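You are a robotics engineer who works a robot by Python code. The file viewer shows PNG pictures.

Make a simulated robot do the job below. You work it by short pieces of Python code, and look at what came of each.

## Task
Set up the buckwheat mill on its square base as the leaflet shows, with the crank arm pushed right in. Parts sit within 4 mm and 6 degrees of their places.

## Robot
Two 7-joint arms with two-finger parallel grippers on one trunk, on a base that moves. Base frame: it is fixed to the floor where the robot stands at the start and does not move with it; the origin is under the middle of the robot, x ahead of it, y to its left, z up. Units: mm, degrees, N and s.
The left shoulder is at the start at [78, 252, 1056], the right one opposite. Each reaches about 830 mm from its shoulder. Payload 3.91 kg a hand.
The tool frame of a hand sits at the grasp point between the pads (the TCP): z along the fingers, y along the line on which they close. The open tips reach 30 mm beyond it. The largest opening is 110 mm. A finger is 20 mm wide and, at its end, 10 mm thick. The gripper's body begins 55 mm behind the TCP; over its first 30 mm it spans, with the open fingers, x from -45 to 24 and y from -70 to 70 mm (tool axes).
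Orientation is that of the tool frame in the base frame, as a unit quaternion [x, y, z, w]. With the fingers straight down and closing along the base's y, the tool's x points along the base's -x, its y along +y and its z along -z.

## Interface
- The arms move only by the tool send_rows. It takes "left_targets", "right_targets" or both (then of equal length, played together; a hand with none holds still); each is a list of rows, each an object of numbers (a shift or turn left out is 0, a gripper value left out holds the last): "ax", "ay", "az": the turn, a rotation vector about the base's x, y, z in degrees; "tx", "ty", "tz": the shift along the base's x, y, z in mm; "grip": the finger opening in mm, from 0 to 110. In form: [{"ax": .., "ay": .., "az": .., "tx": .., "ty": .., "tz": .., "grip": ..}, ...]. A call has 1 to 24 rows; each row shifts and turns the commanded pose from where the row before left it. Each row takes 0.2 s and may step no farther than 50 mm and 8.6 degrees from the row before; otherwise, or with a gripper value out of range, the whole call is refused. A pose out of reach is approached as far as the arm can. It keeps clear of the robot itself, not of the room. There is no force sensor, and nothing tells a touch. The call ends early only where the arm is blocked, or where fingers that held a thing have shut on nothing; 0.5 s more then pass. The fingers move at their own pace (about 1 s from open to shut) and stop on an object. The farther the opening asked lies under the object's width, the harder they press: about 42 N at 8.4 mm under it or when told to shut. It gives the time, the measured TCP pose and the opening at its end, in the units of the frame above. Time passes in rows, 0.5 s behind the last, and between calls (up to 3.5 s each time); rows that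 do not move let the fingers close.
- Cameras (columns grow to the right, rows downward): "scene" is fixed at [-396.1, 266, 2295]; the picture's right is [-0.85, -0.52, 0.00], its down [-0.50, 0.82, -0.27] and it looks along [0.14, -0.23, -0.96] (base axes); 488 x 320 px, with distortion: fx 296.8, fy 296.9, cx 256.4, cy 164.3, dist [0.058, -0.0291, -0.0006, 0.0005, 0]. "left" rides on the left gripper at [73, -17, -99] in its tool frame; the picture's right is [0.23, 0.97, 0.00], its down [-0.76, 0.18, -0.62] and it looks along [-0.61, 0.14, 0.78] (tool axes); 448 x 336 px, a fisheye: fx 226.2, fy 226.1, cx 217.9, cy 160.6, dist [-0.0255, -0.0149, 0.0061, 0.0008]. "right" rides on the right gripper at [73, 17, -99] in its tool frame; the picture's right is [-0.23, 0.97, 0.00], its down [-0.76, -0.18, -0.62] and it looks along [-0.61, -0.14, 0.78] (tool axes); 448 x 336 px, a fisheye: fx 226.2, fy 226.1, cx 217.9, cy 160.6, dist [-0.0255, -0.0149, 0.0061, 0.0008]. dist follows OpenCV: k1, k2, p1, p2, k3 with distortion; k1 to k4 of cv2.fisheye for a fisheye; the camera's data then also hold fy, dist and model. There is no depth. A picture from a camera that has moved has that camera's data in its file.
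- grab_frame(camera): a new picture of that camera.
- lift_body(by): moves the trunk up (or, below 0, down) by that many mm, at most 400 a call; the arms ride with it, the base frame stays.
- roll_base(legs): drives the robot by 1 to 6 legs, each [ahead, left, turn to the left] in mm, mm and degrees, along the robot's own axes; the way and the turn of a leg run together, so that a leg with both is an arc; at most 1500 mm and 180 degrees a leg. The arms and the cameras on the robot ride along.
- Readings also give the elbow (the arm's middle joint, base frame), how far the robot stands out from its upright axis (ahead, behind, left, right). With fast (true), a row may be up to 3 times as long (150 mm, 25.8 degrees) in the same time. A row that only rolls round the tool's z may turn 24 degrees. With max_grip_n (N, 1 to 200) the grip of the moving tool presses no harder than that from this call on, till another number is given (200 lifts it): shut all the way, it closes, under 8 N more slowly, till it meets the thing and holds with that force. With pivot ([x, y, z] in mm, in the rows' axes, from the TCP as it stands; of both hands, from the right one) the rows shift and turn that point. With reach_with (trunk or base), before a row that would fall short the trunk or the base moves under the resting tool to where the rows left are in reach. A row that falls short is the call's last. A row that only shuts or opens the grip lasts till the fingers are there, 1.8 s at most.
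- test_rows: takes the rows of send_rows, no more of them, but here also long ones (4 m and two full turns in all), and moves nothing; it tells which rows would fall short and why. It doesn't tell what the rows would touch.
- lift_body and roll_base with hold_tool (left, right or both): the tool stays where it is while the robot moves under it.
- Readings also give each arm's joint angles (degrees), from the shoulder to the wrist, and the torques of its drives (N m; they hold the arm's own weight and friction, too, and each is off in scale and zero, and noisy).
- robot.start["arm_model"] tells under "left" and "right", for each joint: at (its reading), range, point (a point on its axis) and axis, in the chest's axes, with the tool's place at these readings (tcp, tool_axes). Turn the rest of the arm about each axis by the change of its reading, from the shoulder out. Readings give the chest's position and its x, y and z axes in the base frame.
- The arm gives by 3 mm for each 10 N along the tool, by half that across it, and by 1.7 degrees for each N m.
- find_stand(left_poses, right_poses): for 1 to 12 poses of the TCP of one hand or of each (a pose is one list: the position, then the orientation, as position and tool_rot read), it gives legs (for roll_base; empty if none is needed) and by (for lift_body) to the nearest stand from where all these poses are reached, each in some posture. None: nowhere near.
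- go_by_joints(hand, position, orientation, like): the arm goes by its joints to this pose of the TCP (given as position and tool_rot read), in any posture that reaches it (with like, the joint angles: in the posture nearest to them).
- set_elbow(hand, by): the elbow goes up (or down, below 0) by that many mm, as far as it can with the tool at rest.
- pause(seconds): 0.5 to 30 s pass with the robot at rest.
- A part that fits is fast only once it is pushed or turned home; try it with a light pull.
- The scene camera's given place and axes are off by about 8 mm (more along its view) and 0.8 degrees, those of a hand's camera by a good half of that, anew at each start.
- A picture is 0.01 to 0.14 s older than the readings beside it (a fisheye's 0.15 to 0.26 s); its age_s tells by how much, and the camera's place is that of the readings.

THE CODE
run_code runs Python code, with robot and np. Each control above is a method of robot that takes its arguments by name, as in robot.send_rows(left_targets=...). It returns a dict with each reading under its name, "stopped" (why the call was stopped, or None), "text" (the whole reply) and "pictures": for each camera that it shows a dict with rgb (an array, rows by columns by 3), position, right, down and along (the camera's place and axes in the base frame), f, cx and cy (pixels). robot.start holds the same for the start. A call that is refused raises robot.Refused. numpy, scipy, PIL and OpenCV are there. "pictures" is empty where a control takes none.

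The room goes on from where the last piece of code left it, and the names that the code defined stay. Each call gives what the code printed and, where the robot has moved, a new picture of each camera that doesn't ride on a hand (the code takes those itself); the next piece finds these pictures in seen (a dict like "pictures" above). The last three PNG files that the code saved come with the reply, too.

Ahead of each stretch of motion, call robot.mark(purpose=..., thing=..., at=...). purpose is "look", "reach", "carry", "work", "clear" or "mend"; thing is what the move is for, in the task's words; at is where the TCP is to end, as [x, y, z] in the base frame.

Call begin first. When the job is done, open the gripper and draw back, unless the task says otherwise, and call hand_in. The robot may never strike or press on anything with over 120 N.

Request:
begin()

```text
The code runs in /workdir/runs/start0.
time: 0.0
left_position: [547.7, 291.6, 1034.6]
left_tool_rot: [0.0, 1.0, 0.0, 0.0]
left_opening: 110.0
left_joint angles: [128.4, 45.0, -69.0, 88.5, 93.8, -115.2, 45.2]
left_joint torques: [20.1, 0.0, 11.97, 0.45, -0.01, 0.37, -0.1]
left_elbow: [327.3, 464.7, 1092.6]
right_position: [560.8, -228.5, 979.7]
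right_tool_rot: [0.001, 1.0, 0.0, 0.0]
right_opening: 110.2
right_joint angles: [116.9, 36.0, -61.3, 89.6, 84.7, -115.2, 51.3]
right_joint torques: [18.41, 0.62, 7.16, 1.4, 0.22, 0.09, 0.23]
right_elbow: [364.0, -426.1, 1041.8]
trunk travel left (down, up): [-319.0, 196.0]
robot x, y, heading: [0.2, 0.3, 0.1]
stands out: [613.0, 313.0, 544.0, 506.0]
chest position: [60.5, -1.0, 1066.4]
chest axes: [[0.8425, 0.0, -0.5388], [0.0, 1.0, 0.0], [0.5388, 0.0, 0.8425]]
at 0 s; pictures: scene
```

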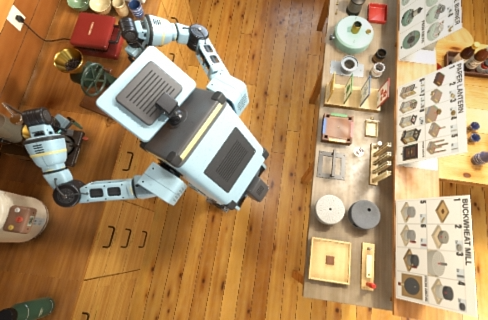

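```python
from PIL import Image
import cv2
print(robot.start.keys())
print(robot.start['arm_model'])
p=robot.grab_frame(camera='scene')
print(p.keys(), p['text'])
sc=p['pictures']['scene']
print({k:v for k,v in sc.items() if k!='rgb'})
im=Image.fromarray(sc['rgb'])
im.resize((488*3,320*3),Image.LANCZOS).save('scene.png')
im.crop((295,180,488,320)).resize((193*7,140*7),Image.LANCZOS).save('crop.png')
l=robot.grab_frame(camera='left')['pictures']['left'];r=robot.grab_frame(camera='right')['pictures']['right']
Image.fromarray(np.hstack([l['rgb'],r['rgb']])).save('hands.png')
print({k:v for k,v in l.items() if k!='rgb'})
```

```text
dict_keys(['stopped', 'text', 'time', 'left_position', 'left_tool_rot', 'left_opening', 'left_joint angles', 'left_joint torques', 'left_elbow', 'right_position', 'right_tool_rot', 'right_opening', 'right_joint angles', 'right_joint torques', 'right_elbow', 'trunk travel left (down, up)', 'robot x, y, heading', 'stands out', 'chest position', 'chest axes', 'pictures', 'arm_model'])
{'left': {'at': [128.38, 44.95, -68.97, 88.53, 93.83, -115.17, 45.21], 'range': [[-66.0, 170.0], [-23.0, 147.0], [-147.0, 147.0], [2.0, 144.0], [-164.0, 164.0], [-115.0, 115.0], [-172.0, 172.0]], 'point': [[20.0, 182.0, 0.0], [20.0, 252.0, 0.0], [75.4, 322.5, 43.9], [213.4, 467.3, 167.0], [260.1, 425.9, 248.6], [324.5, 291.7, 395.2], [354.2, 291.7, 348.9]], 'axis': [[0.0, -1.0, 0.0], [-0.6209, 0.0, 0.7839], [-0.5547, -0.7065, -0.4394], [0.7783, -0.254, -0.5742], [-0.3082, 0.6422, -0.7019], [-0.5977, -0.7047, -0.3823], [-0.5388, 0.0, 0.8425]], 'slides': [False, False, False, False, False, False, False], 'tcp': [426.9, 291.7, 235.2], 'tool_axes': [[-0.8425, -0.0002, -0.5388], [-0.0002, 1.0, -0.0001], [0.5388, 0.0, -0.8425]]}, 'right': {'at': [116.85, 36.01, -61.33, 89.6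, 84.69, -115.17, 51.28], 'range': [[-66.0, 170.0], [-23.0, 147.0], [-147.0, 147.0], [2.0, 144.0], [-164.0, 164.0], [-115.0, 115.0], [-172.0, 172.0]], 'point': [[20.0, -182.0, 0.0], [20.0, -252.0, 0.0], [92.1, -310.7, 36.5], [267.5, -426.4, 141.4], [313.5, -374.8, 217.5], [365.5, -227.4, 356.1], [395.1, -227.4, 309.8]], 'axis': [[0.0, -1.0, 0.0], [0.4517, 0.0, -0.8922], [0.7217, -0.5879, 0.3654], [-0.648, -0.388, 0.6554], [0.2486, 0.7056, 0.6635], [0.6569, -0.6263, 0.4198], [0.5385, 0.0, -0.8426]], 'slides': [False, False, False, False, False, False, False], 'tcp': [467.8, -227.4, 196.0], 'tool_axes': [[-0.8426, 0.001, -0.5385], [0.0009, 1.0, 0.0005], [0.5385, 0.0, -0.8426]]}}
dict_keys(['stopped', 'text', 'taken', 'pictures']) taken
{'position': array([-396.1,  266. , 2295. ]), 'right': array([-0.8529, -0.5221,  0.    ]), 'down': array([-0.5023,  0.8206, -0.2728]), 'along': array([ 0.1424, -0.2327, -0.9621]), 'f': 296.8, 'cx': 256.4, 'cy': 164.3, 'fy': 296.9, 'dist': array([ 0.058 , -0.0291, -0.0006,  0.0005,  0.    ]), 'model': 'radial', 'age_s': 0.108}
{'position': array([ 474.3,  275.8, 1133. ]), 'right': array([-2.268e-01,  9.739e-01, -2.000e-04]), 'down': array([0.7616, 0.1776, 0.6233]), 'along': array([ 0.6071,  0.1412, -0.782 ]), 'f': 226.2, 'cx': 217.9, 'cy': 160.6, 'fy': 226.1, 'dist': array([-0.0255, -0.0149,  0.0061,  0.0008]), 'model': 'fisheye', 'age_s': 0.225}
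at 0 s; pictures: scene.png, crop.png, hands.png
```

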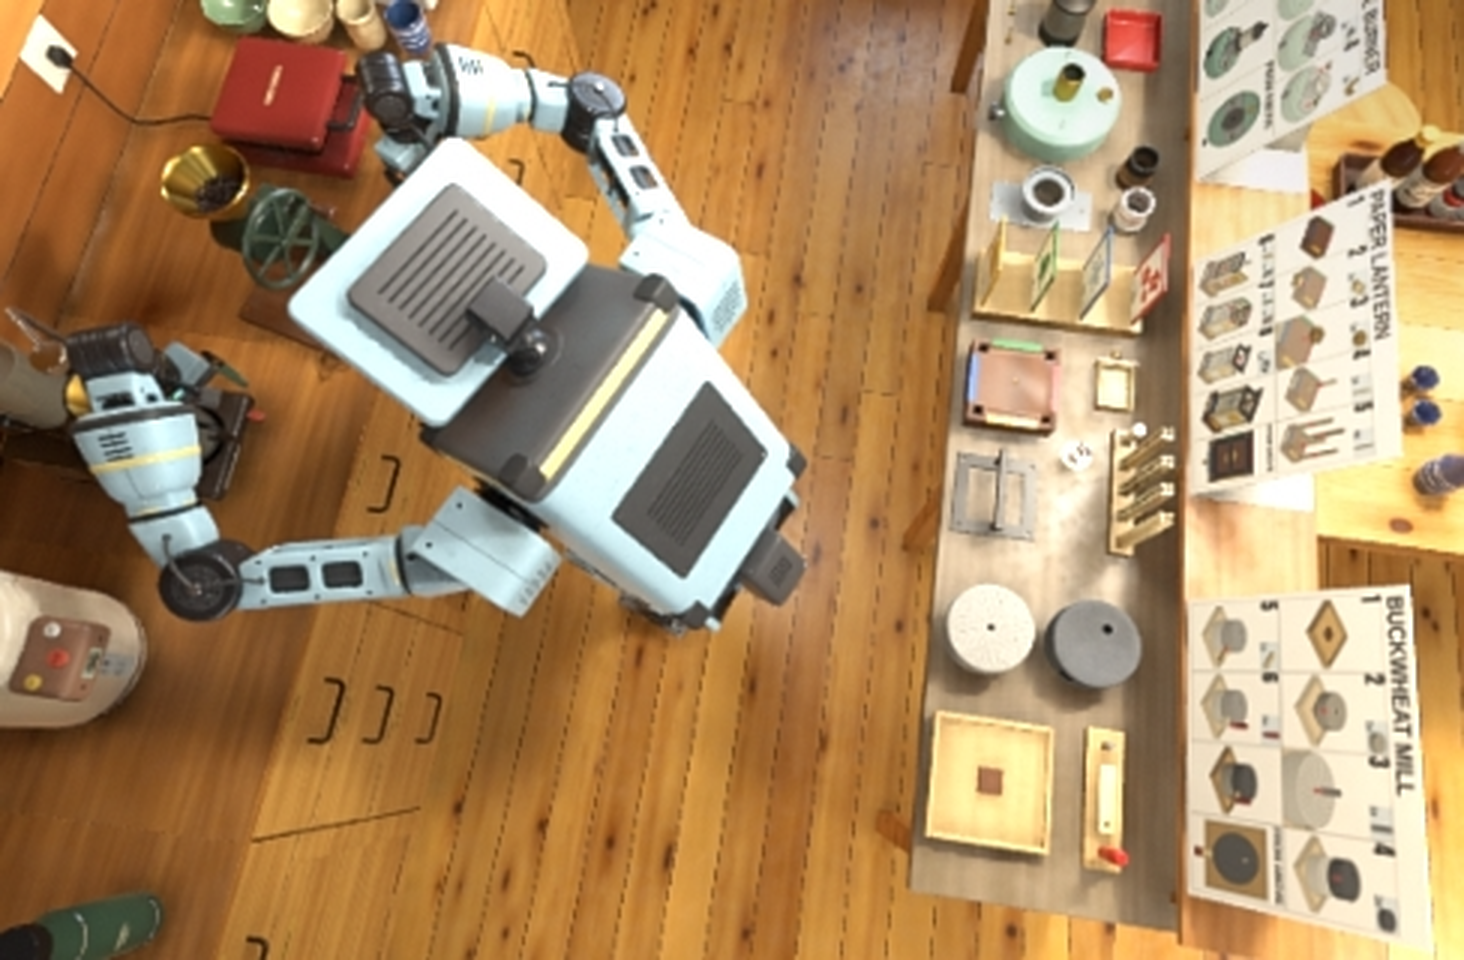

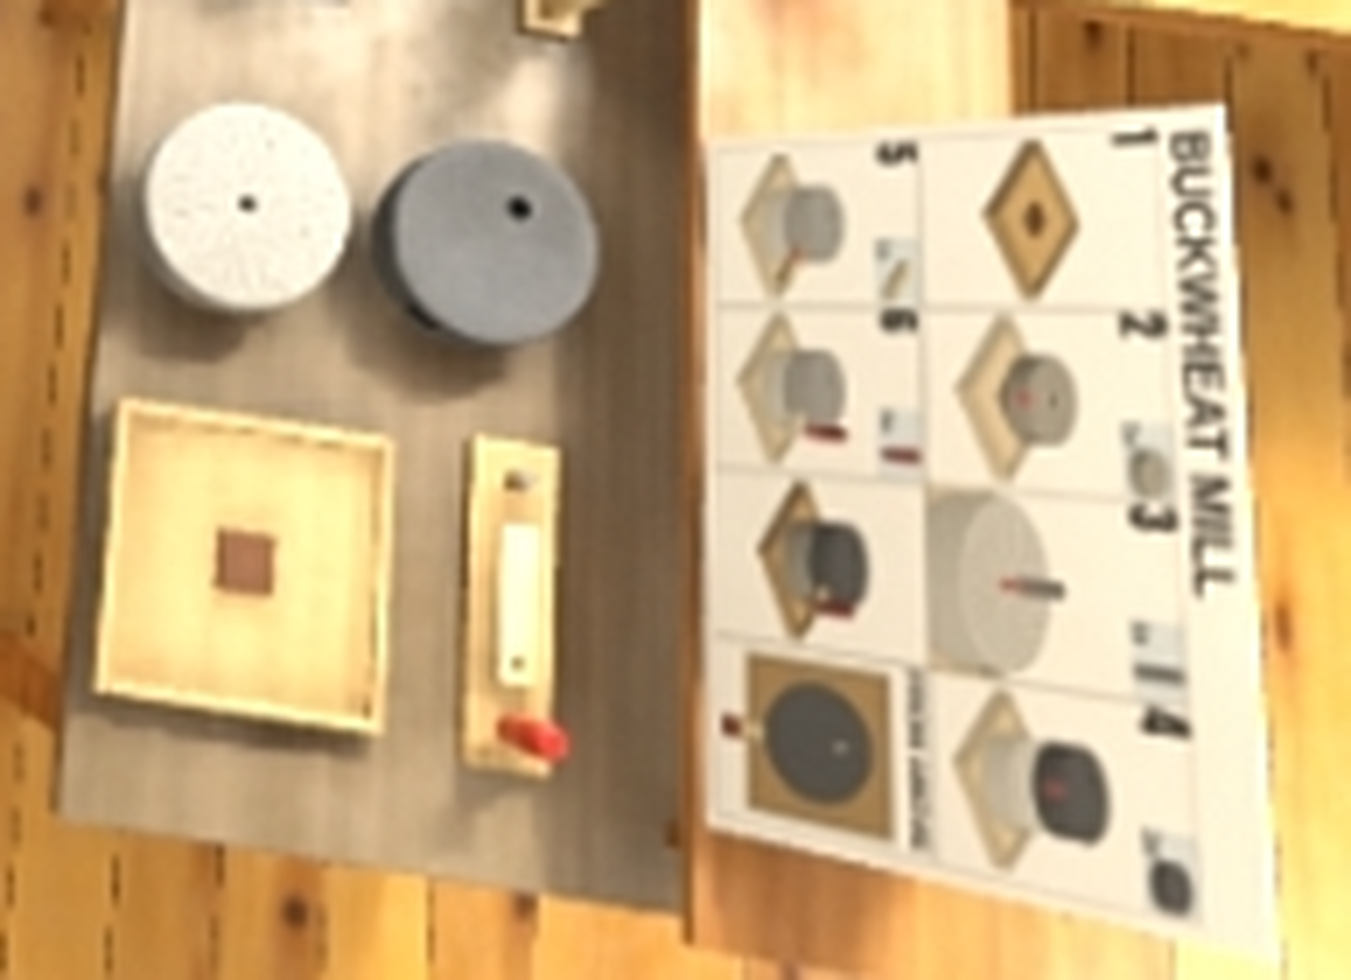

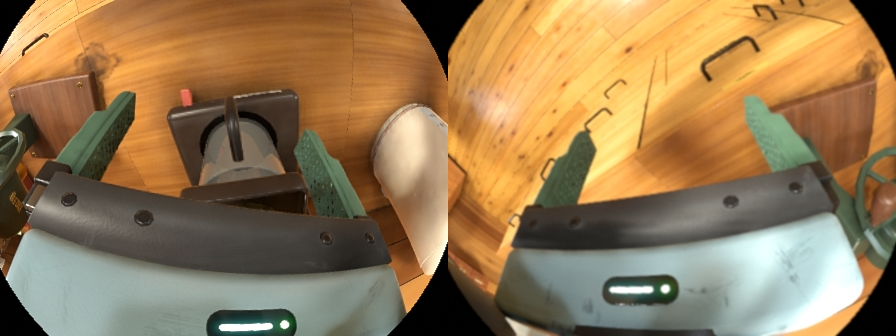

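```python
from scipy.spatial.transform import Rotation as Rot
np.set_printoptions(precision=1,suppress=True,linewidth=160)
def Kof(c): return np.array([[c['f'],0,c['cx']],[0,c.get('fy',c['f']),c['cy']],[0,0,1.]])
def Rof(c): return np.array([c['right'],c['down'],c['along']],float).T
def ray(c,uv):
    p=np.array(uv,float).reshape(-1,1,2)
    if c['model']=='fisheye': n=cv2.fisheye.undistortPoints(p,Kof(c),np.array(c['dist'],float).reshape(4,1))
    else: n=cv2.undistortPoints(p,Kof(c),np.array(c['dist'],float))
    n=n.reshape(-1,2); d=np.c_[n,np.ones(len(n))]@Rof(c).T
    return d/np.linalg.norm(d,axis=1,keepdims=True)
def onz(c,uv,z):
    d=ray(c,uv);P=np.array(c['position'],float)
    return (P+d*((z-P[2])/d[:,2])[:,None]).squeeze()
def proj(c,X):
    X=np.array(X,float).reshape(-1,3); q=(X-np.array(c['position']))@Rof(c)
    if c['model']=='fisheye':
        r=np.hypot(q[:,0],q[:,1]); th=np.arctan2(r,q[:,2]); k=c['dist']
        td=th*(1+k[0]*th**2+k[1]*th**4+k[2]*th**6+k[3]*th**8); s=td/np.maximum(r,1e-9)
        return np.c_[c['f']*q[:,0]*s+c['cx'],c['fy']*q[:,1]*s+c['cy']]
    return cv2.projectPoints(q.reshape(-1,1,3),np.zeros(3),np.zeros(3),Kof(c),np.array(c['dist'],float))[0].reshape(-1,2)
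def crop(c,box,s,name,grid=10):
    from PIL import ImageDraw
    rgb=c['rgb'] if isinstance(c,dict) else c
    im=Image.fromarray(rgb).crop(box).resize(((box[2]-box[0])*s,(box[3]-box[1])*s),Image.BICUBIC)
    d=ImageDraw.Draw(im)
    if grid:
        for u in range((box[0]//grid+1)*grid,box[2],grid):
            x=(u-box[0]+.5)*s; d.line([(x,0),(x,6)],fill='cyan'); d.text((x-8,8),str(u),fill='cyan')
        for v in range((box[1]//grid+1)*grid,box[3],grid):
            y=(v-box[1]+.5)*s; d.line([(0,y),(6,y)],fill='cyan'); d.text((8,y-5),str(v),fill='cyan')
    if name: im.save(name)
    return im
fr=[robot.grab_frame(camera='scene')['pictures']['scene']['rgb'].astype(float) for i in range(8)]
print(np.std(fr,axis=0).mean())
sc0=dict(sc); sc0['rgb']=np.mean(fr,axis=0).round().astype(np.uint8)
pts={'tab_fl':(303,297),'tab_far':(330,0),'tab_bl':(392,310),'tray':(329.6,260),'white':(330,208.6),'dark':(365.5,214.4),'arm':(368.5,266),'handle':(369,284),'wl':(315.5,208.6),'wr':(345,208.6),'c1':(312,237),'c2':(351,242),'c3':(349,285),'c4':(308,279)}
for z in (700,800,900):
    print(z,{k:onz(sc,v,z)[:2].round().tolist() for k,v in pts.items()})
src=np.float32([[468.5,194],[477.5,317],[395.5,298],[395.5,200]])
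H=cv2.getPerspectiveTransform(src,np.float32([[0,0],[1400,0],[1400,950],[0,950]]))
Image.fromarray(cv2.warpPerspective(sc0['rgb'],H,(1400,950),flags=cv2.INTER_LANCZOS4)).save('leaf.png')
crop(sc0,(295,185,400,305),10,'crop.png')
```

```text
0.6999031610067274
700 {'tab_fl': [-709.0, 338.0], 'tab_far': [11.0, -1313.0], 'tab_bl': [-1098.0, 162.0], 'tray': [-741.0, 117.0], 'white': [-623.0, -115.0], 'dark': [-796.0, -186.0], 'arm': [-919.0, 40.0], 'handle': [-956.0, 115.0], 'wl': [-558.0, -75.0], 'wr': [-691.0, -157.0], 'c1': [-612.0, 64.0], 'c2': [-793.0, -19.0], 'c3': [-875.0, 171.0], 'c4': [-690.0, 254.0]}
800 {'tab_fl': [-689.0, 334.0], 'tab_far': [-14.0, -1214.0], 'tab_bl': [-1054.0, 168.0], 'tray': [-719.0, 126.0], 'white': [-609.0, -91.0], 'dark': [-771.0, -158.0], 'arm': [-886.0, 54.0], 'handle': [-921.0, 124.0], 'wl': [-547.0, -53.0], 'wr': [-672.0, -130.0], 'c1': [-598.0, 77.0], 'c2': [-769.0, -1.0], 'c3': [-845.0, 177.0], 'c4': [-672.0, 254.0]}
900 {'tab_fl': [-669.0, 329.0], 'tab_far': [-40.0, -1115.0], 'tab_bl': [-1010.0, 175.0], 'tray': [-697.0, 136.0], 'white': [-595.0, -67.0], 'dark': [-745.0, -129.0], 'arm': [-853.0, 68.0], 'handle': [-886.0, 134.0], 'wl': [-537.0, -32.0], 'wr': [-654.0, -104.0], 'c1': [-585.0, 90.0], 'c2': [-744.0, 17.0], 'c3': [-815.0, 183.0], 'c4': [-654.0, 255.0]}
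at 0 s; pictures: leaf.png, crop.png
```

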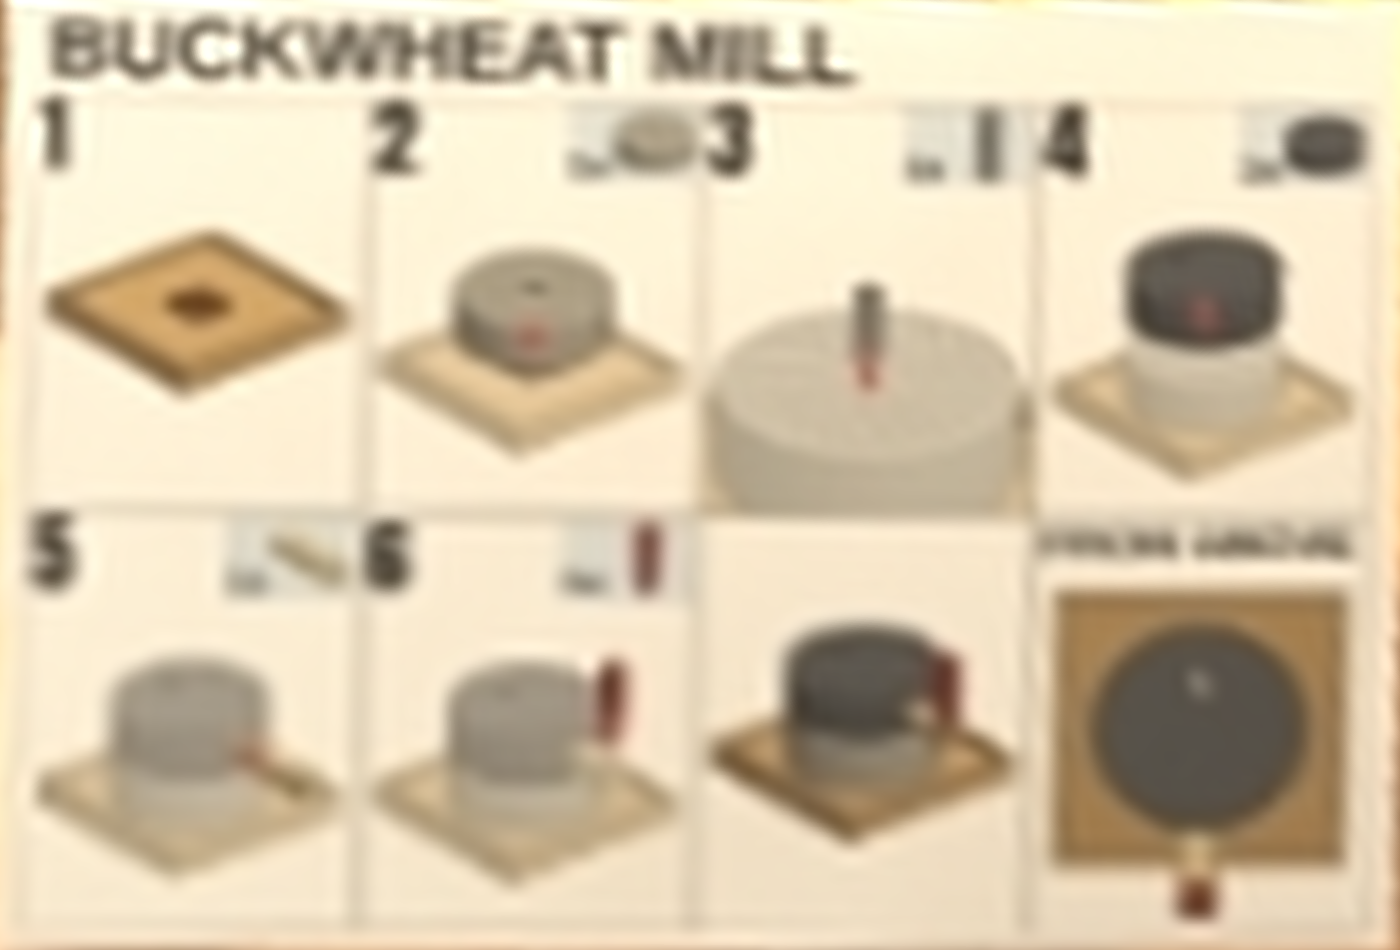

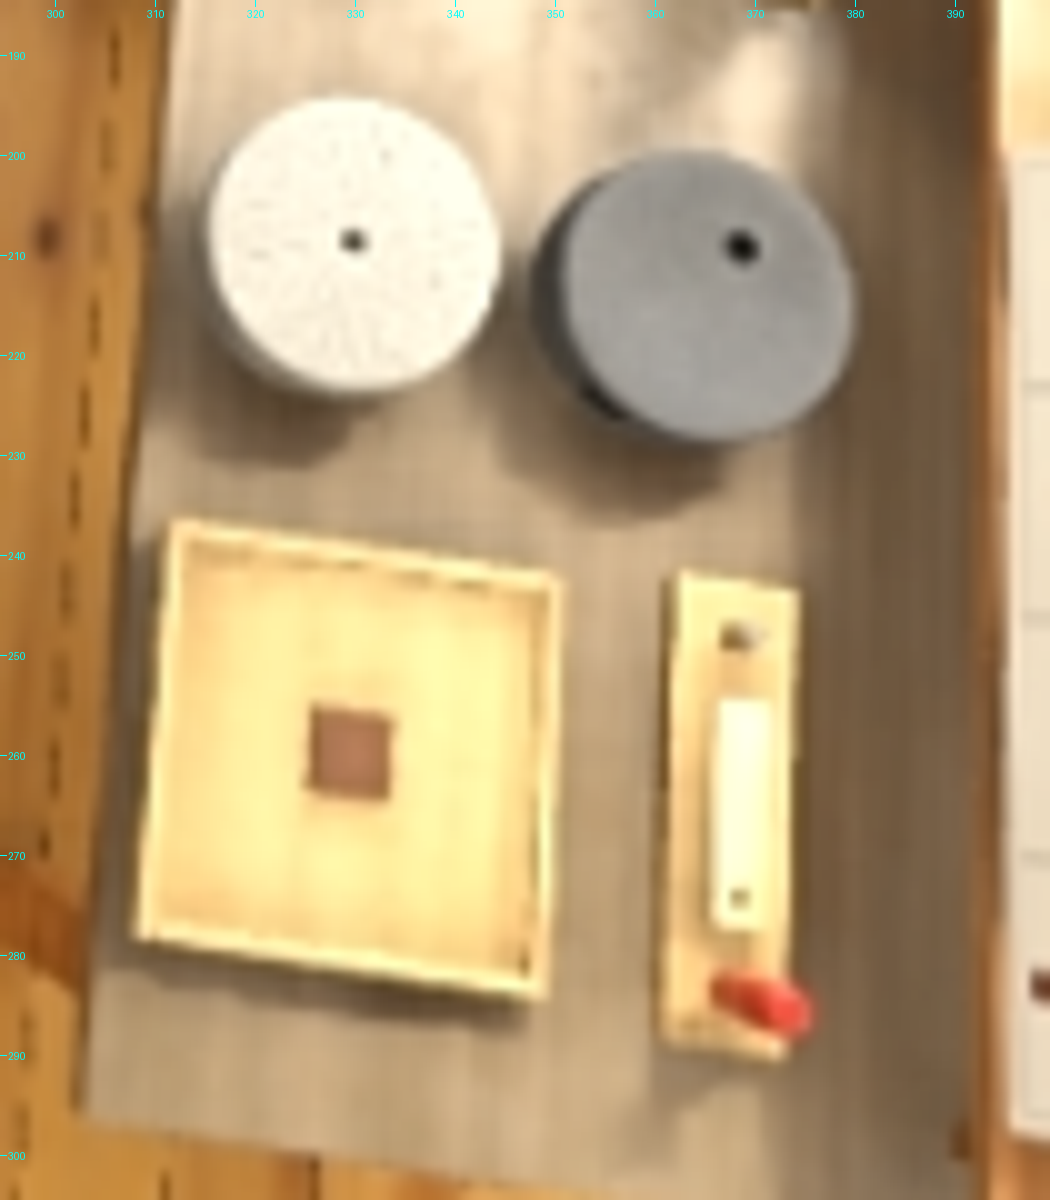

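```python
def tri(obs):
    A=np.zeros((3,3));b=np.zeros(3);L=[]
    for c,uv in obs:
        d=ray(c,uv)[0];P=np.array(c['position'],float);M=np.eye(3)-np.outer(d,d);A+=M;b+=M@P;L.append((M,P))
    X=np.linalg.solve(A,b)
    return X,[round(float(np.linalg.norm(M@(X-P))),1) for M,P in L]
l0,r0=l,r
print('lever',tri([(l,(186,93)),(sc,(86,138))]))
print('grinder base',tri([(l,(93,72)),(r,(430,79))]))
print('grinder base',tri([(l,(10,88)),(r,(318,110))]))
crop(l,(0,0,448,336),3,'l.png',20);crop(r,(0,0,448,336),3,'r.png',20);crop(sc0,(0,0,200,320),5,'crop.png',20)
```

```text
lever (array([538.8, 260.2, 980.4]), [6.7, 6.7])
grinder base (array([588.7, 109.5, 833.2]), [3.7, 3.7])
grinder base (array([ 625.9, -110.3,  830.2]), [1.5, 1.5])
at 0 s; pictures: l.png, r.png, crop.png
```

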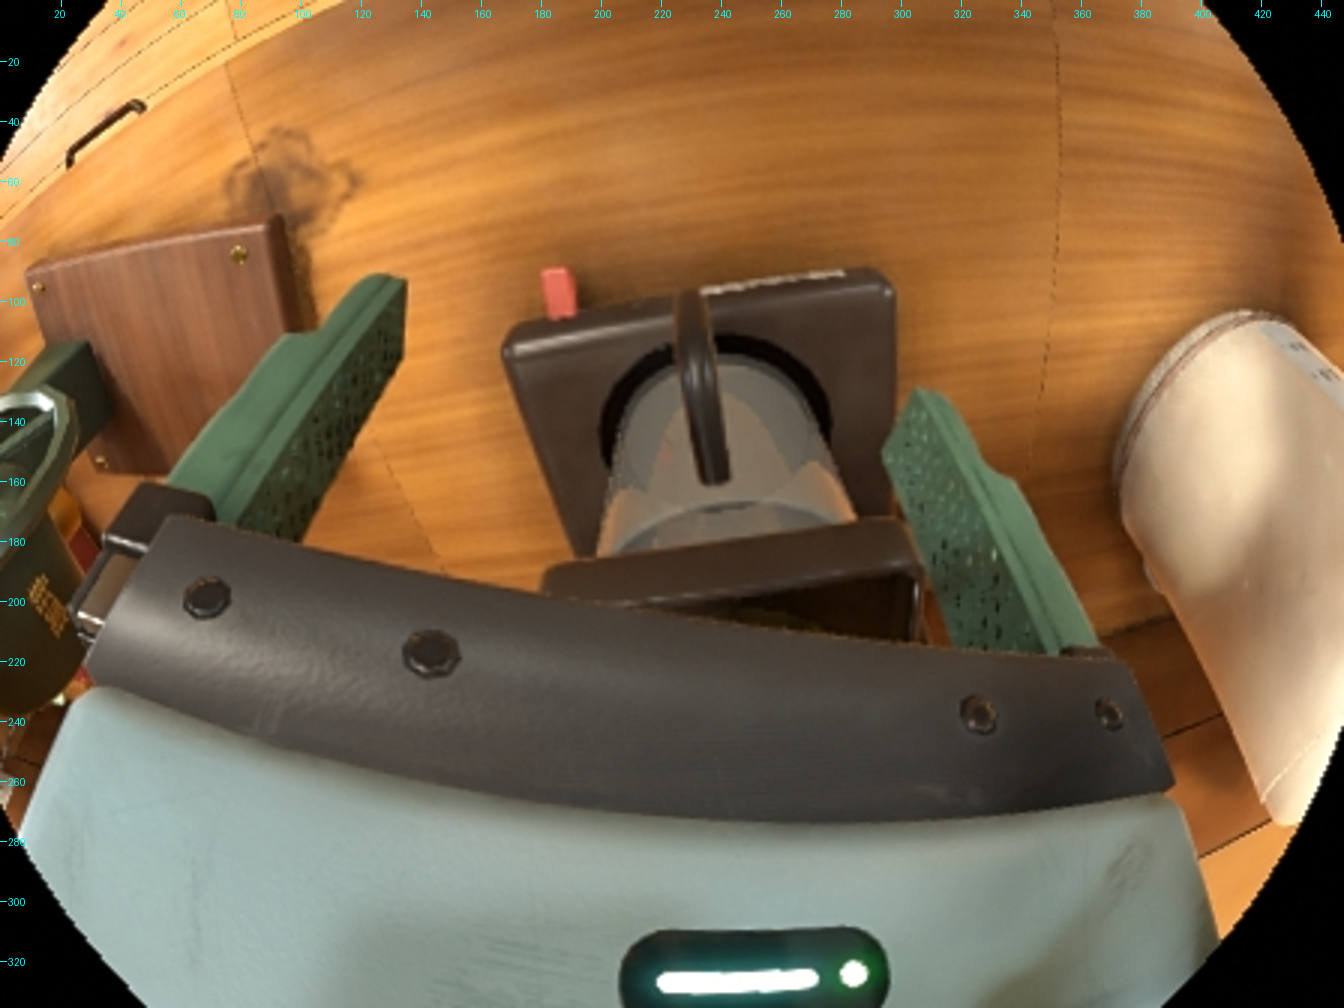

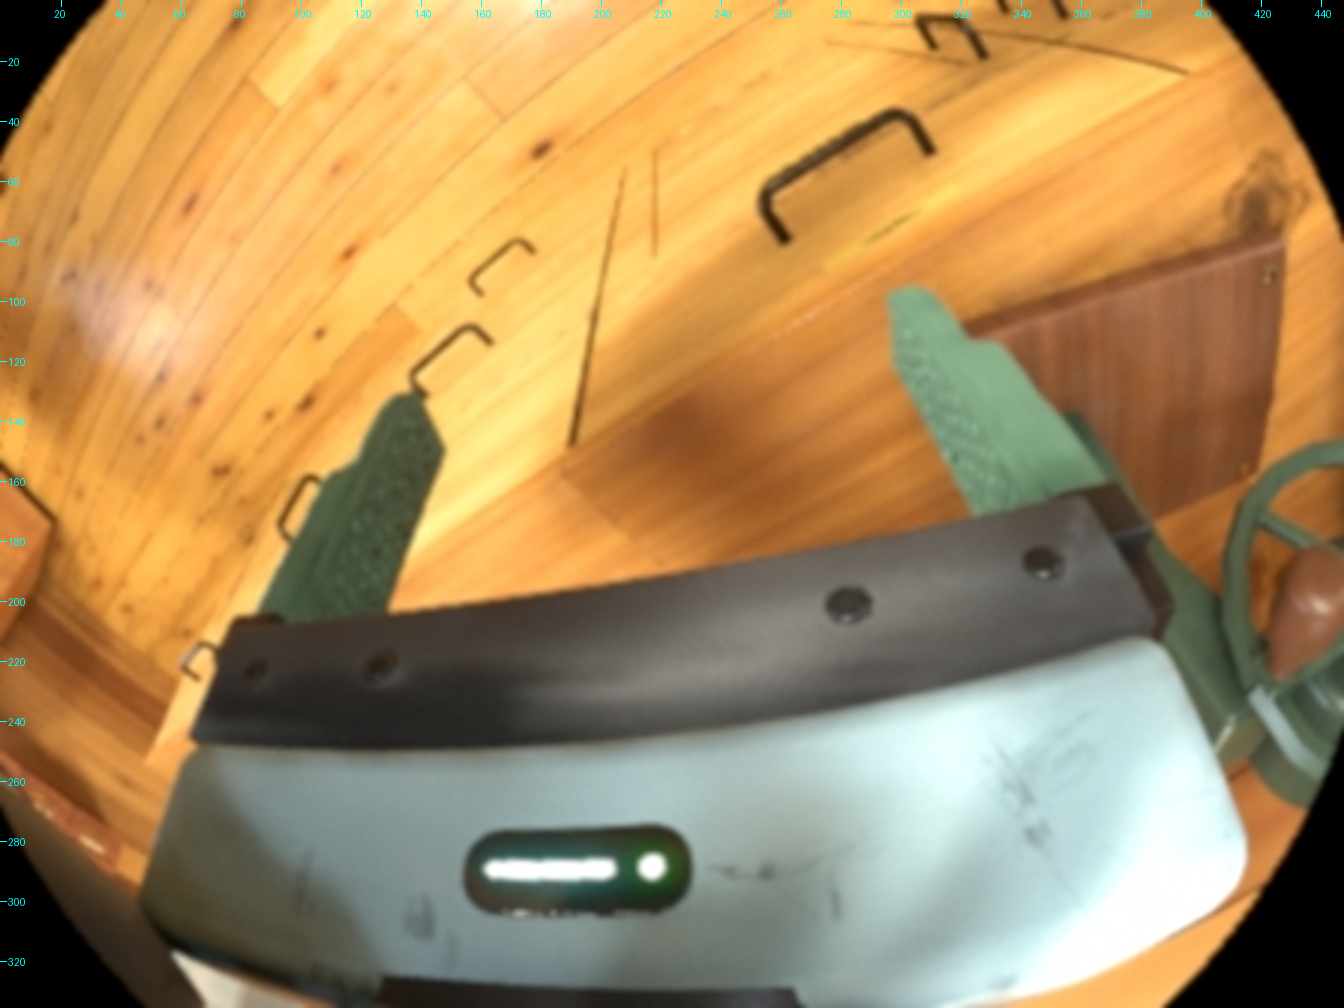

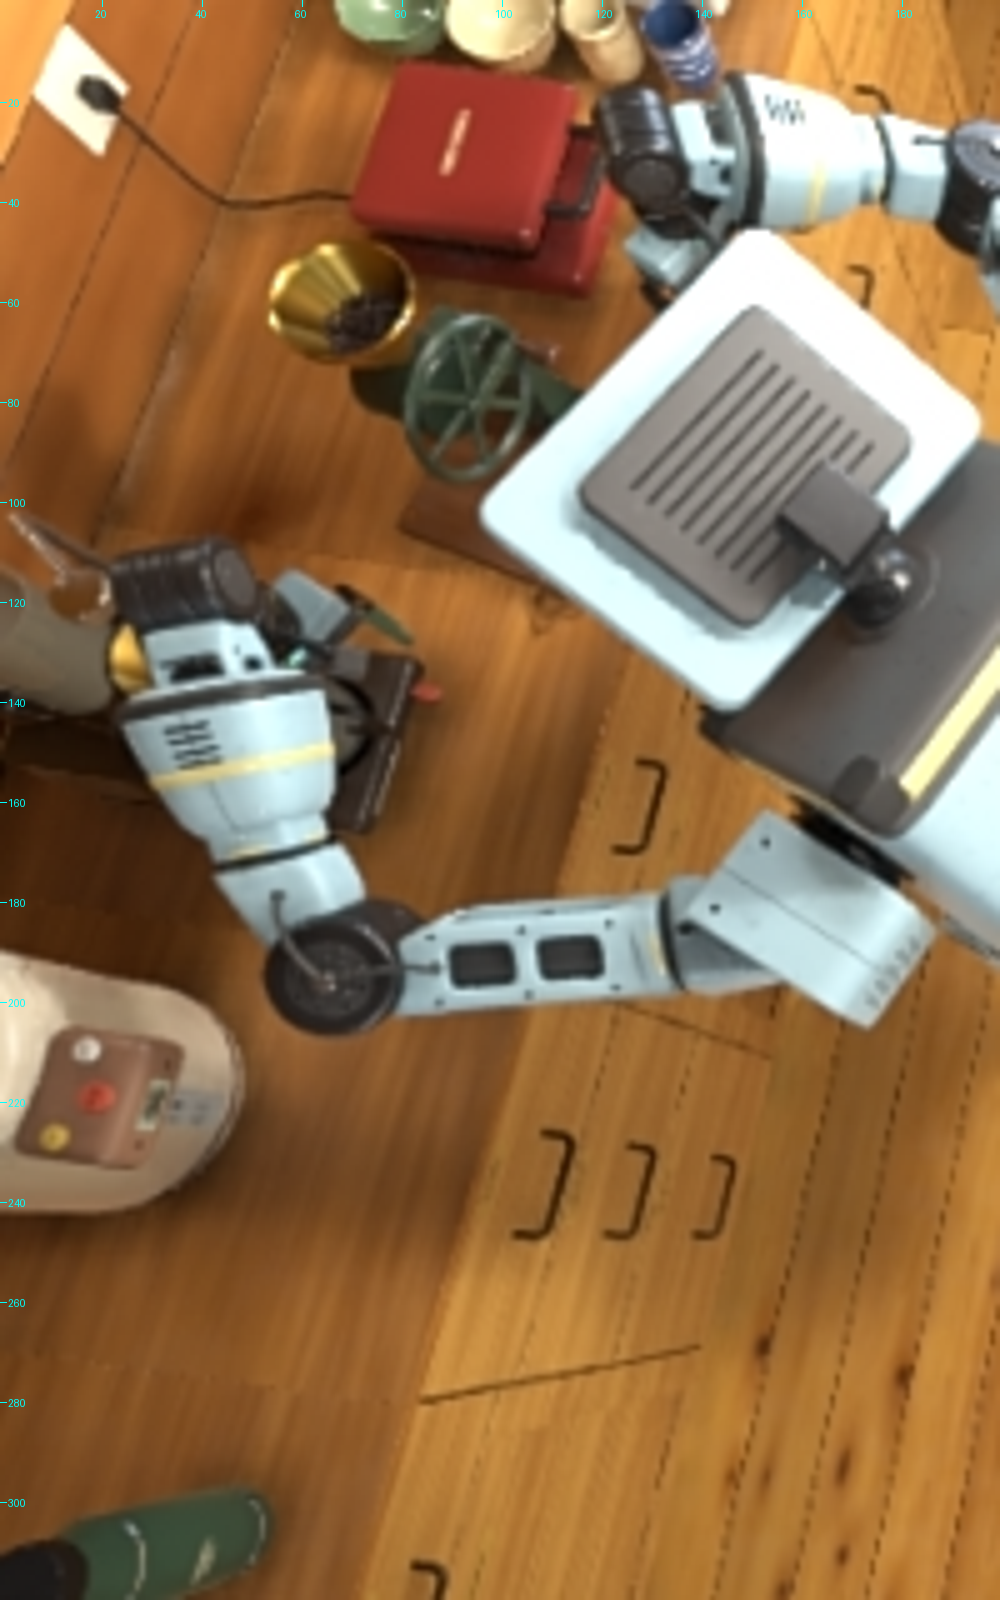

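```python
print('counter edge',onz(sc,[(83,280),(111,178)],820))
print('wheel',tri([(r,(444,187)),(sc,(93.5,80))]))
print('wheel handle',tri([(r,(440,200)),(sc,(107,69))]))
e=onz(sc,[(303,296),(312,185),(330,0)],780);print(e)
d=e[2]-e[0];print(np.degrees(np.arctan2(d[1],d[0])))
e2=onz(sc,[(392,310),(393.5,185),(396,0)],780);print(e2)
print('legs', onz(sc,[(294,274),(303,180),(311,102)],0))
def Rq(q): return Rot.from_quat(q)
Rdown=Rq([0,1,0,0])
def Rz(a): return Rot.from_euler('z',a,degrees=True)
def row(dp=(0,0,0),rv=(0,0,0),g=None):
    r=dict(tx=float(dp[0]),ty=float(dp[1]),tz=float(dp[2]),ax=float(rv[0]),ay=float(rv[1]),az=float(rv[2]))
    if g is not None: r['grip']=float(g)
    return r
t=robot.test_rows(left_targets=[row((-150,-90,30),(0,0,-90))],right_targets=[row((-160,30,80),(0,0,90))])
print(t)
```

```text
counter edge [[211.2 791.9 820. ]
 [409.9 353.4 820. ]]
wheel (array([673. ,   9. , 991.9]), [18.7, 18.7])
wheel handle (array([ 629.5,  -62.7, 1026.1]), [18.2, 18.2])
[[ -690.8   331.1   780. ]
 [ -476.3  -155.8   780. ]
 [   -9.4 -1234.1   780. ]]
-66.47116770975133
[[-1063.3   167.1   780. ]
 [ -831.2  -374.1   780. ]
 [ -355.1 -1438.2   780. ]]
legs [[ -718.    271.7     0. ]
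 [ -437.9  -371.4     0. ]
 [ -165.  -1000.8     0. ]]
{'stopped': None, 'text': 'every row is in reach', 'every row is in reach': '', 'pictures': {}}
at 0 s; pictures: scene
```

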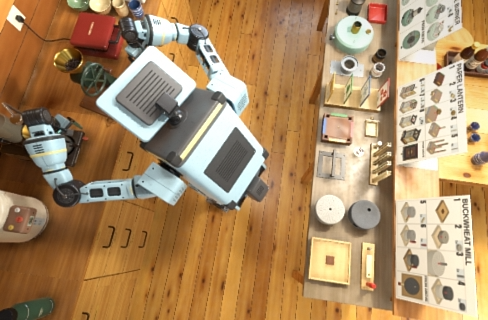

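```python
from scipy.spatial.transform import Slerp
HEAD=-156.5
RT=Rz(HEAD)   # table frame -> base frame
def toB(p): return RT.apply(np.array(p,float))
def toT(p): return RT.inv().apply(np.array(p,float))
def camT(c):
    c=dict(c)
    for k in ('position','right','down','along'): c[k]=toT(c[k])
    return c
S={'last':robot.start}; CMD={}; LOG=[]
def meas(h,res=None):
    res=res or S['last']
    return toT(res[h+'_position']), RT.inv()*Rq(res[h+'_tool_rot'])
def sync(hs=('left','right')):
    for h in hs:
        p,R=meas(h); g=CMD[h][2] if h in CMD else 110.
        CMD[h]=[p,R,g]
sync()
def upd(res):
    d=dict(S['last']); d.update(res); S['last']=d; LOG.append(d); return d
def show(res=None):
    res=res or S['last']
    print('t',res['time'],'stopped',res['stopped'])
    for h in ('left','right'):
        p,R=meas(h,res)
        print(h,'pos',p,'err',p-CMD[h][0],'rerr',(R*CMD[h][1].inv()).as_rotvec(degrees=True),'open',res[h+'_opening'],'q',res[h+'_joint angles'],'tau',res[h+'_joint torques'])
def rows_from(h,poses):
    p0,R0,g0=CMD[h]; out=[]
    for p,R,g in poses:
        out.append(row(toB(np.array(p)-p0),toB((R*R0.inv()).as_rotvec(degrees=True)),g)); p0,R0=np.array(p,float),R
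    return out
def play(left=None,right=None,test=False,quiet=False,**kw):
    P={h:v for h,v in (('left',left),('right',right)) if v is not None}
    n=len(next(iter(P.values())))
    if test:
        idx=sorted(set(np.linspace(0,n-1,min(n,24)).round().astype(int)))
        t=robot.test_rows(**{h+'_targets':rows_from(h,[v[i] for i in idx]) for h,v in P.items()}); print(t['text']); return t
    for i in range(0,n,24):
        res=robot.send_rows(**{h+'_targets':rows_from(h,v[i:i+24]) for h,v in P.items()},**kw); upd(res)
        for h,v in P.items():
            p,R,g=v[min(i+24,n)-1]; gs=[x[2] for x in v[i:i+24] if x[2] is not None]
            CMD[h]=[np.array(p,float),R,gs[-1] if gs else CMD[h][2]]
        if res['stopped']: print('STOPPED',res['text']); break
    if not quiet: show()
    return res
def ease(n):
    t=np.arange(1,n+1)/n
    return 0.5*t+0.5*(3*t**2-2*t**3)
def seg(h,p,R=None,n=8,g=None,start=None):
    p0,R0=(CMD[h] if start is None else start)[:2]; R=R0 if R is None else R
    rv=(R*R0.inv()).as_rotvec()
    return [(p0+(np.array(p,float)-p0)*s,Rot.from_rotvec(rv*s)*R0,g) for s in ease(n)]
def Rhold(az,tilt):
    # tool x (camera side) points to azimuth az; fingers lean away from that side by tilt
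    o=np.array([np.cos(np.radians(az)),np.sin(np.radians(az)),0]);t=np.radians(tilt);Z=np.array([0,0,1.])
    z=-Z*np.cos(t)-o*np.sin(t); x=o*np.cos(t)-Z*np.sin(t)
    return Rot.from_matrix(np.array([x,np.cross(z,x),z]).T)
def mark(purpose,thing,p): robot.mark(purpose=purpose,thing=thing,at=[float(x) for x in toB(p)])
def arc_leg(pose,goal_xy,turn):
    x,y,hd=pose; d=Rz(-(hd+turn/2)).apply([goal_xy[0]-x,goal_xy[1]-y,0]); t=np.radians(turn)/2
    k=t/np.sin(t) if abs(t)>1e-6 else 1
    return [float(d[0]*k),float(d[1]*k),float(turn)]
Lp=seg('left',toT([430,200,1040]),RT.inv()*Rhold(90,15),14)
Rp=seg('right',toT([430,-200,1040]),RT.inv()*Rhold(-90,15),14)
t=play(Lp,Rp,test=True)
def poseB(p,R): return [float(x) for x in toB(p)]+[float(x) for x in (RT*R).as_quat()]
fs=robot.find_stand(left_poses=[poseB([600,-95,830],Rhold(90,15)),poseB([805,-110,830],Rhold(123,15)),poseB([610,-340,900],Rhold(57,15))],right_poses=[poseB([600,-225,830],Rhold(-90,15)),poseB([805,-220,830],Rhold(-57,15)),poseB([790,-480,850],Rhold(180,0))])
print(fs['text'])
if 'every row' in t['text']:
    mark('reach','light lower millstone',[580,-90,1040])
    res=play(Lp,Rp); print(res['text'])
```

```text
every row is in reach
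legs: None
by: None
t 3.2 stopped None
left pos [-474.4  -14.1 1040.6] err [-0.3 -2.2  0.6] rerr [-0.1  0.1  0.2] open 110.0 q [129.2, 52.2, -66.7, 116.4, 112.8, -99.4, -19.7] tau [16.15, -0.31, 11.36, -1.19, 0.12, 0.53, -0.09]
right pos [-313.4  353.8 1040.5] err [ 1.2 -1.1  0.5] rerr [0.3 0.1 0.1] open 110.2 q [123.4, 50.2, -59.5, 116.3, 110.6, -103.3, -18.3] tau [13.8, -0.69, 6.78, -0.73, 0.38, 0.26, 0.2]
time: 3.2
left_position: [429.4, 202.1, 1040.6]
left_tool_rot: [0.7, 0.702, -0.091, 0.092]
left_opening: 110.0
left_joint angles: [129.2, 52.2, -66.7, 116.4, 112.8, -99.4, -19.7]
left_joint torques: [16.15, -0.31, 11.36, -1.19, 0.12, 0.53, -0.09]
left_elbow: [300.3, 498.2, 1095.4]
right_position: [428.5, -199.5, 1040.5]
right_tool_rot: [0.702, -0.7, -0.09, -0.092]
right_opening: 110.2
right_joint angles: [123.4, 50.2, -59.5, 116.3, 110.6, -103.3, -18.3]
right_joint torques: [13.8, -0.69, 6.78, -0.73, 0.38, 0.26, 0.2]
right_elbow: [312.3, -488.9, 1079.6]
left joints allow a turn about the tool's z of: [150.0, -200.0]
right joints allow a turn about the tool's z of: [200.0, -150.0]
trunk travel left (down, up): [-319.0, 196.0]
robot x, y, heading: [0.2, 0.3, 0.1]
stands out: [499.0, 313.0, 572.0, 567.0]
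chest position: [60.3, 0.8, 1068.4]
chest axes: [[0.8428, 0.0, -0.5382], [0.0, 1.0, 0.0], [0.5382, 0.0, 0.8428]]
at 3 s; pictures: scene
```

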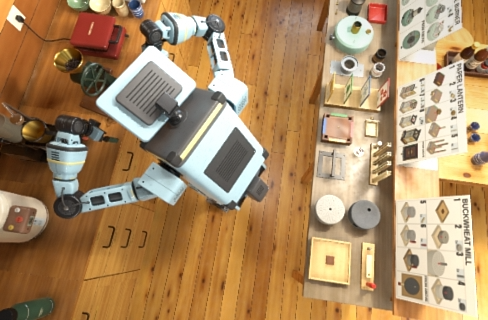

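```python
pose=S['last']['robot x, y, heading']
g1=toB([10,-220,0]);g2=toB([70,-290,0])
legs=[arc_leg(pose,g1,-60),arc_leg([g1[0],g1[1],-60],g2,-96.5)]
print(legs)
mark('reach','light lower millstone',[500,-90,1040])
res=upd(robot.roll_base(legs=legs)); sync(); print(res['text'])
print(toT(list(res['robot x, y, heading'][:2])+[0]))
PICS={}
def snap(name,s=2,save=True):
    out={}
    for cam in ('left','right','scene'):
        out[cam]=camT(robot.grab_frame(camera=cam)['pictures'][cam])
    out['res']=S['last']; out['cmd']={h:list(v) for h,v in CMD.items()}
    PICS[name]=out
    if save:
        crop(out['left'],(0,0,448,336),3,'l.png',20);crop(out['right'],(0,0,448,336),3,'r.png',20)
    return out
A=snap('A')
```

```text
[[-191.224478875832, 128.5765187711862, -60.0], [-13.851172226195915, -103.14082564846728, -96.5]]
time: 10.4
left_position: [-496.9, -114.3, 1040.3]
left_tool_rot: [0.825, -0.55, -0.107, -0.072]
left_opening: 110.0
left_joint angles: [129.2, 52.2, -66.7, 116.3, 112.8, -99.4, -19.8]
left_joint torques: [15.56, 0.2, 11.63, -0.77, 0.09, 0.7, -0.12]
left_elbow: [-267.0, -337.2, 1096.2]
right_position: [-652.0, 256.1, 1039.3]
right_tool_rot: [0.55, 0.825, -0.071, 0.107]
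right_opening: 110.2
right_joint angles: [123.4, 50.1, -59.5, 116.2, 110.6, -103.3, -18.2]
right_joint torques: [14.45, -0.35, 6.51, -0.99, 0.26, 0.25, 0.27]
right_elbow: [-654.3, 569.0, 1076.4]
trunk travel left (down, up): [-319.0, 195.0]
robot x, y, heading: [-176.3, 235.2, -157.4]
stands out: [500.0, 312.0, 572.0, 567.0]
chest position: [-234.0, 212.9, 1067.2]
chest axes: [[-0.7785, -0.3227, -0.5383], [0.3832, -0.9237, -0.0004], [-0.4971, -0.2065, 0.8427]]
[  67.9 -286.     0. ]
at 10 s; pictures: scene, l.png, r.png
```

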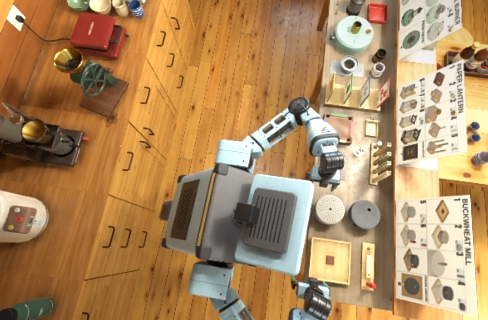

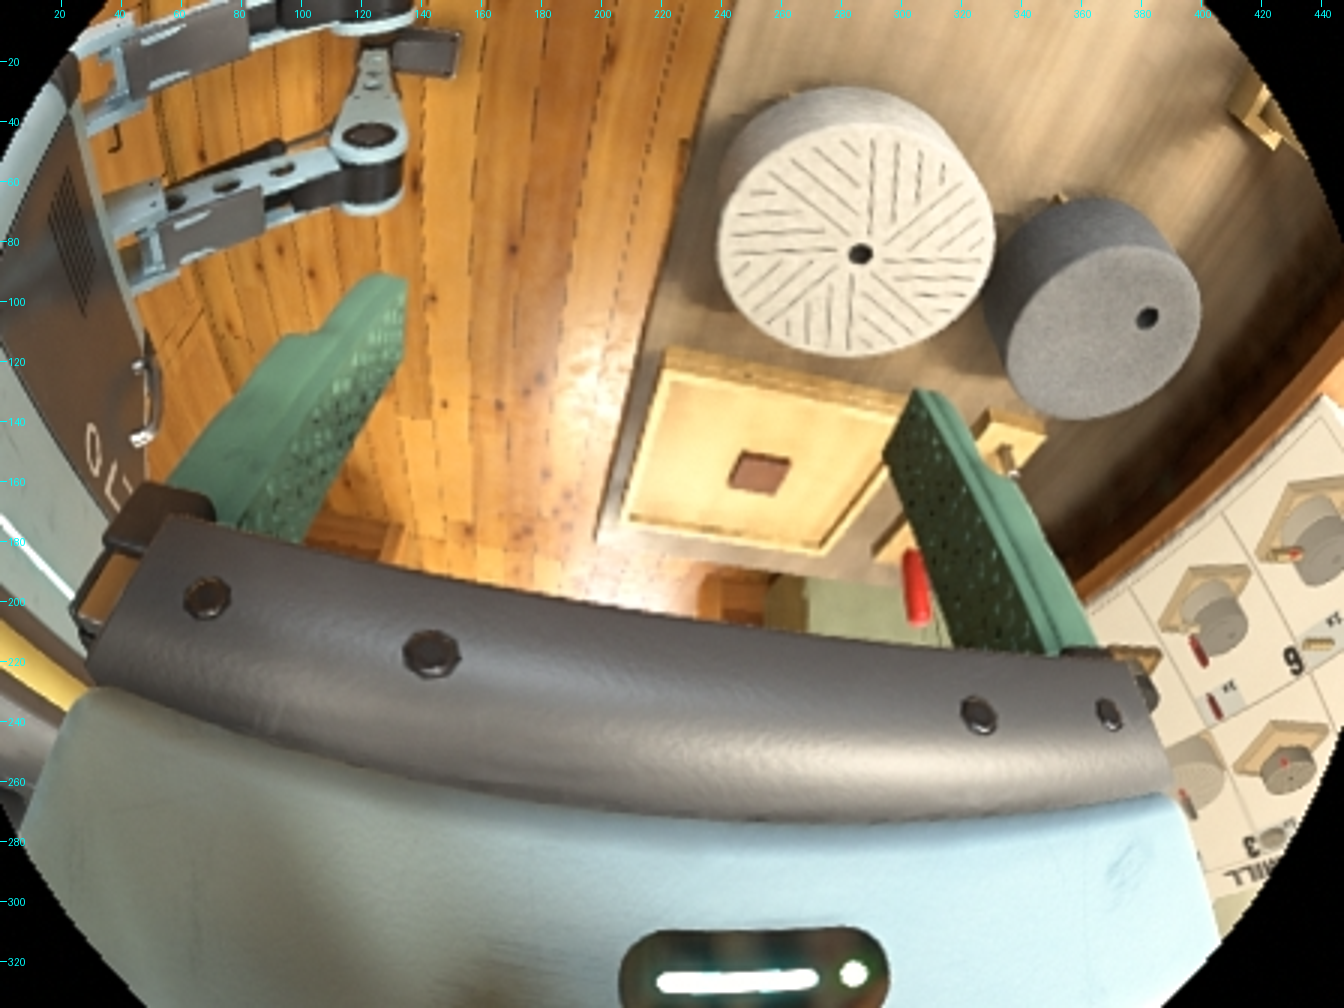

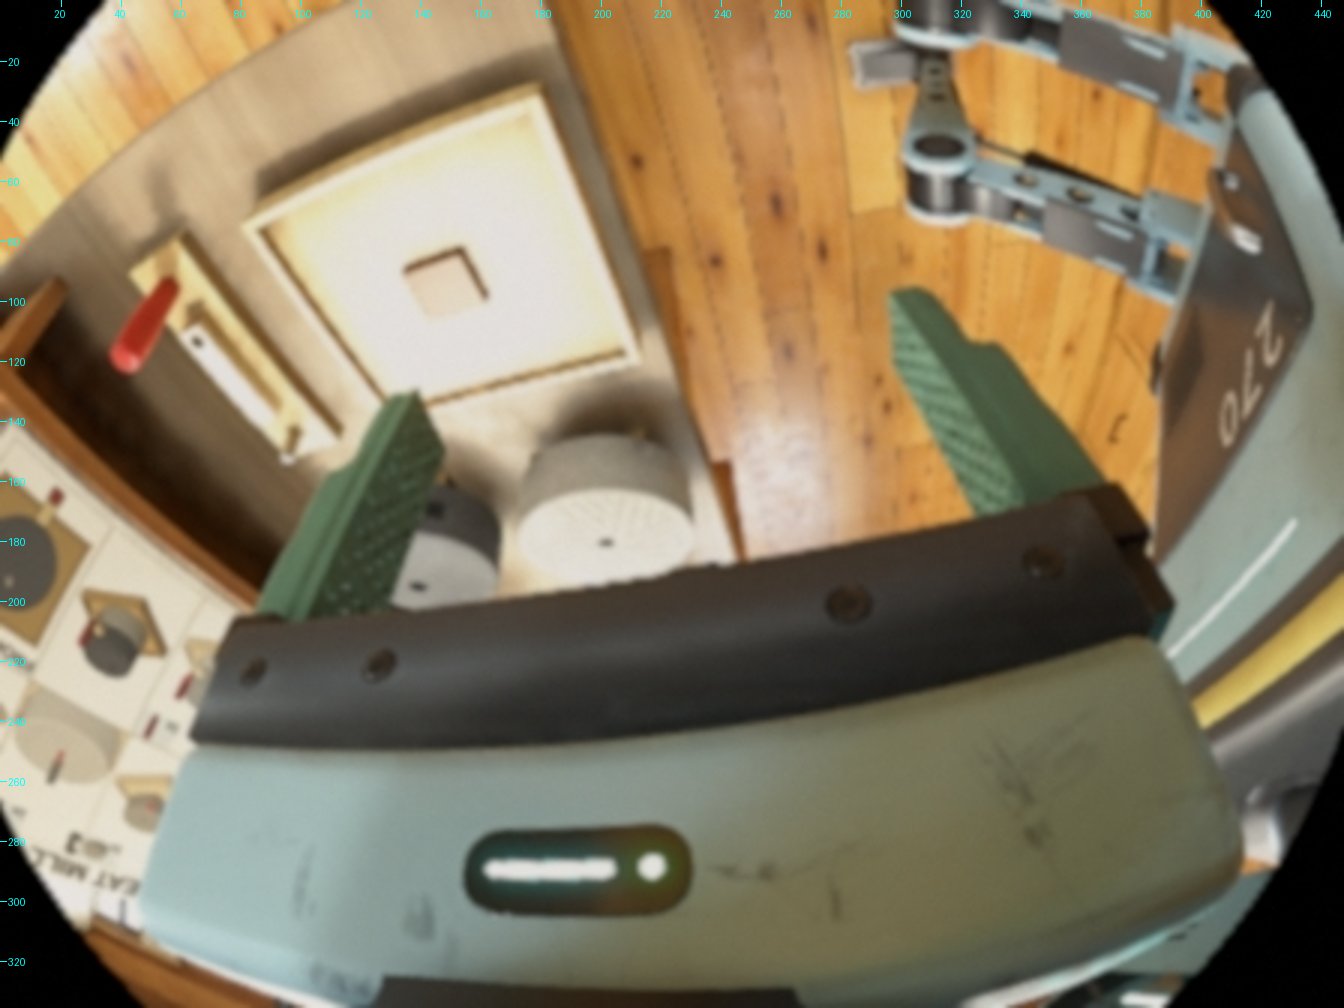

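```python
scT=camT(sc0)
L,Rr=A['left'],A['right']
print(L['position'],Rr['position'])
print('white hole',tri([(L,(286.3,84)),(Rr,(201.5,180.3)),(scT,(329.8,208.5))]))
print('feed hole',tri([(L,(382,105.3)),(Rr,(139,195)),(scT,(368.6,209.1))]))
print('tray FL',tri([(L,(221.5,121)),(Rr,(212.5,120.5)),(scT,(311.6,236.4))]))
print('tray FR',tri([(L,(207,174.5)),(Rr,(181,32)),(scT,(307.7,278.3))]))
print('tray BR',tri([(L,(274,184.5)),(Rr,(80,75)),(scT,(349,284.5))]))
print('table corner',tri([(L,(199,179.5)),(scT,(302.6,296))]))
print('handle top',tri([(L,(305.5,206)),(Rr,(41,119.5)),(scT,(373,285.7))]))
print('pin top',tri([(L,(337,157)),(Rr,(96,152.5)),(scT,(369.7,247.8))]))
crop(L,(225,15,410,145),7,'l.png');crop(Rr,(120,120,250,210),10,'r.png');crop(Rr,(20,60,170,170),9,'crop.png')
```

```text
[ 485.2    1.8 1118.9] [ 477.1 -591.  1117.9]
white hole (array([ 599.2, -160.1,  832.9]), [7.8, 5.6, 13.0])
feed hole (array([ 785.5, -133.6,  832.4]), [12.2, 4.5, 13.7])
tray FL (array([ 531.1, -301.3,  791.4]), [5.7, 9.5, 14.6])
tray FR (array([ 531. , -492.8,  793.6]), [9.5, 8.8, 17.5])
tray BR (array([ 719.8, -490.2,  797. ]), [9.3, 8.0, 15.5])
table corner (array([ 516. , -583. ,  753.4]), [11.9, 11.9])
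handle top (array([ 803.5, -475.3,  861.6]), [10.1, 6.2, 14.0])
pin top (array([ 803.3, -312.5,  814. ]), [11.8, 4.8, 15.0])
at 10 s; pictures: l.png, r.png, crop.png
```

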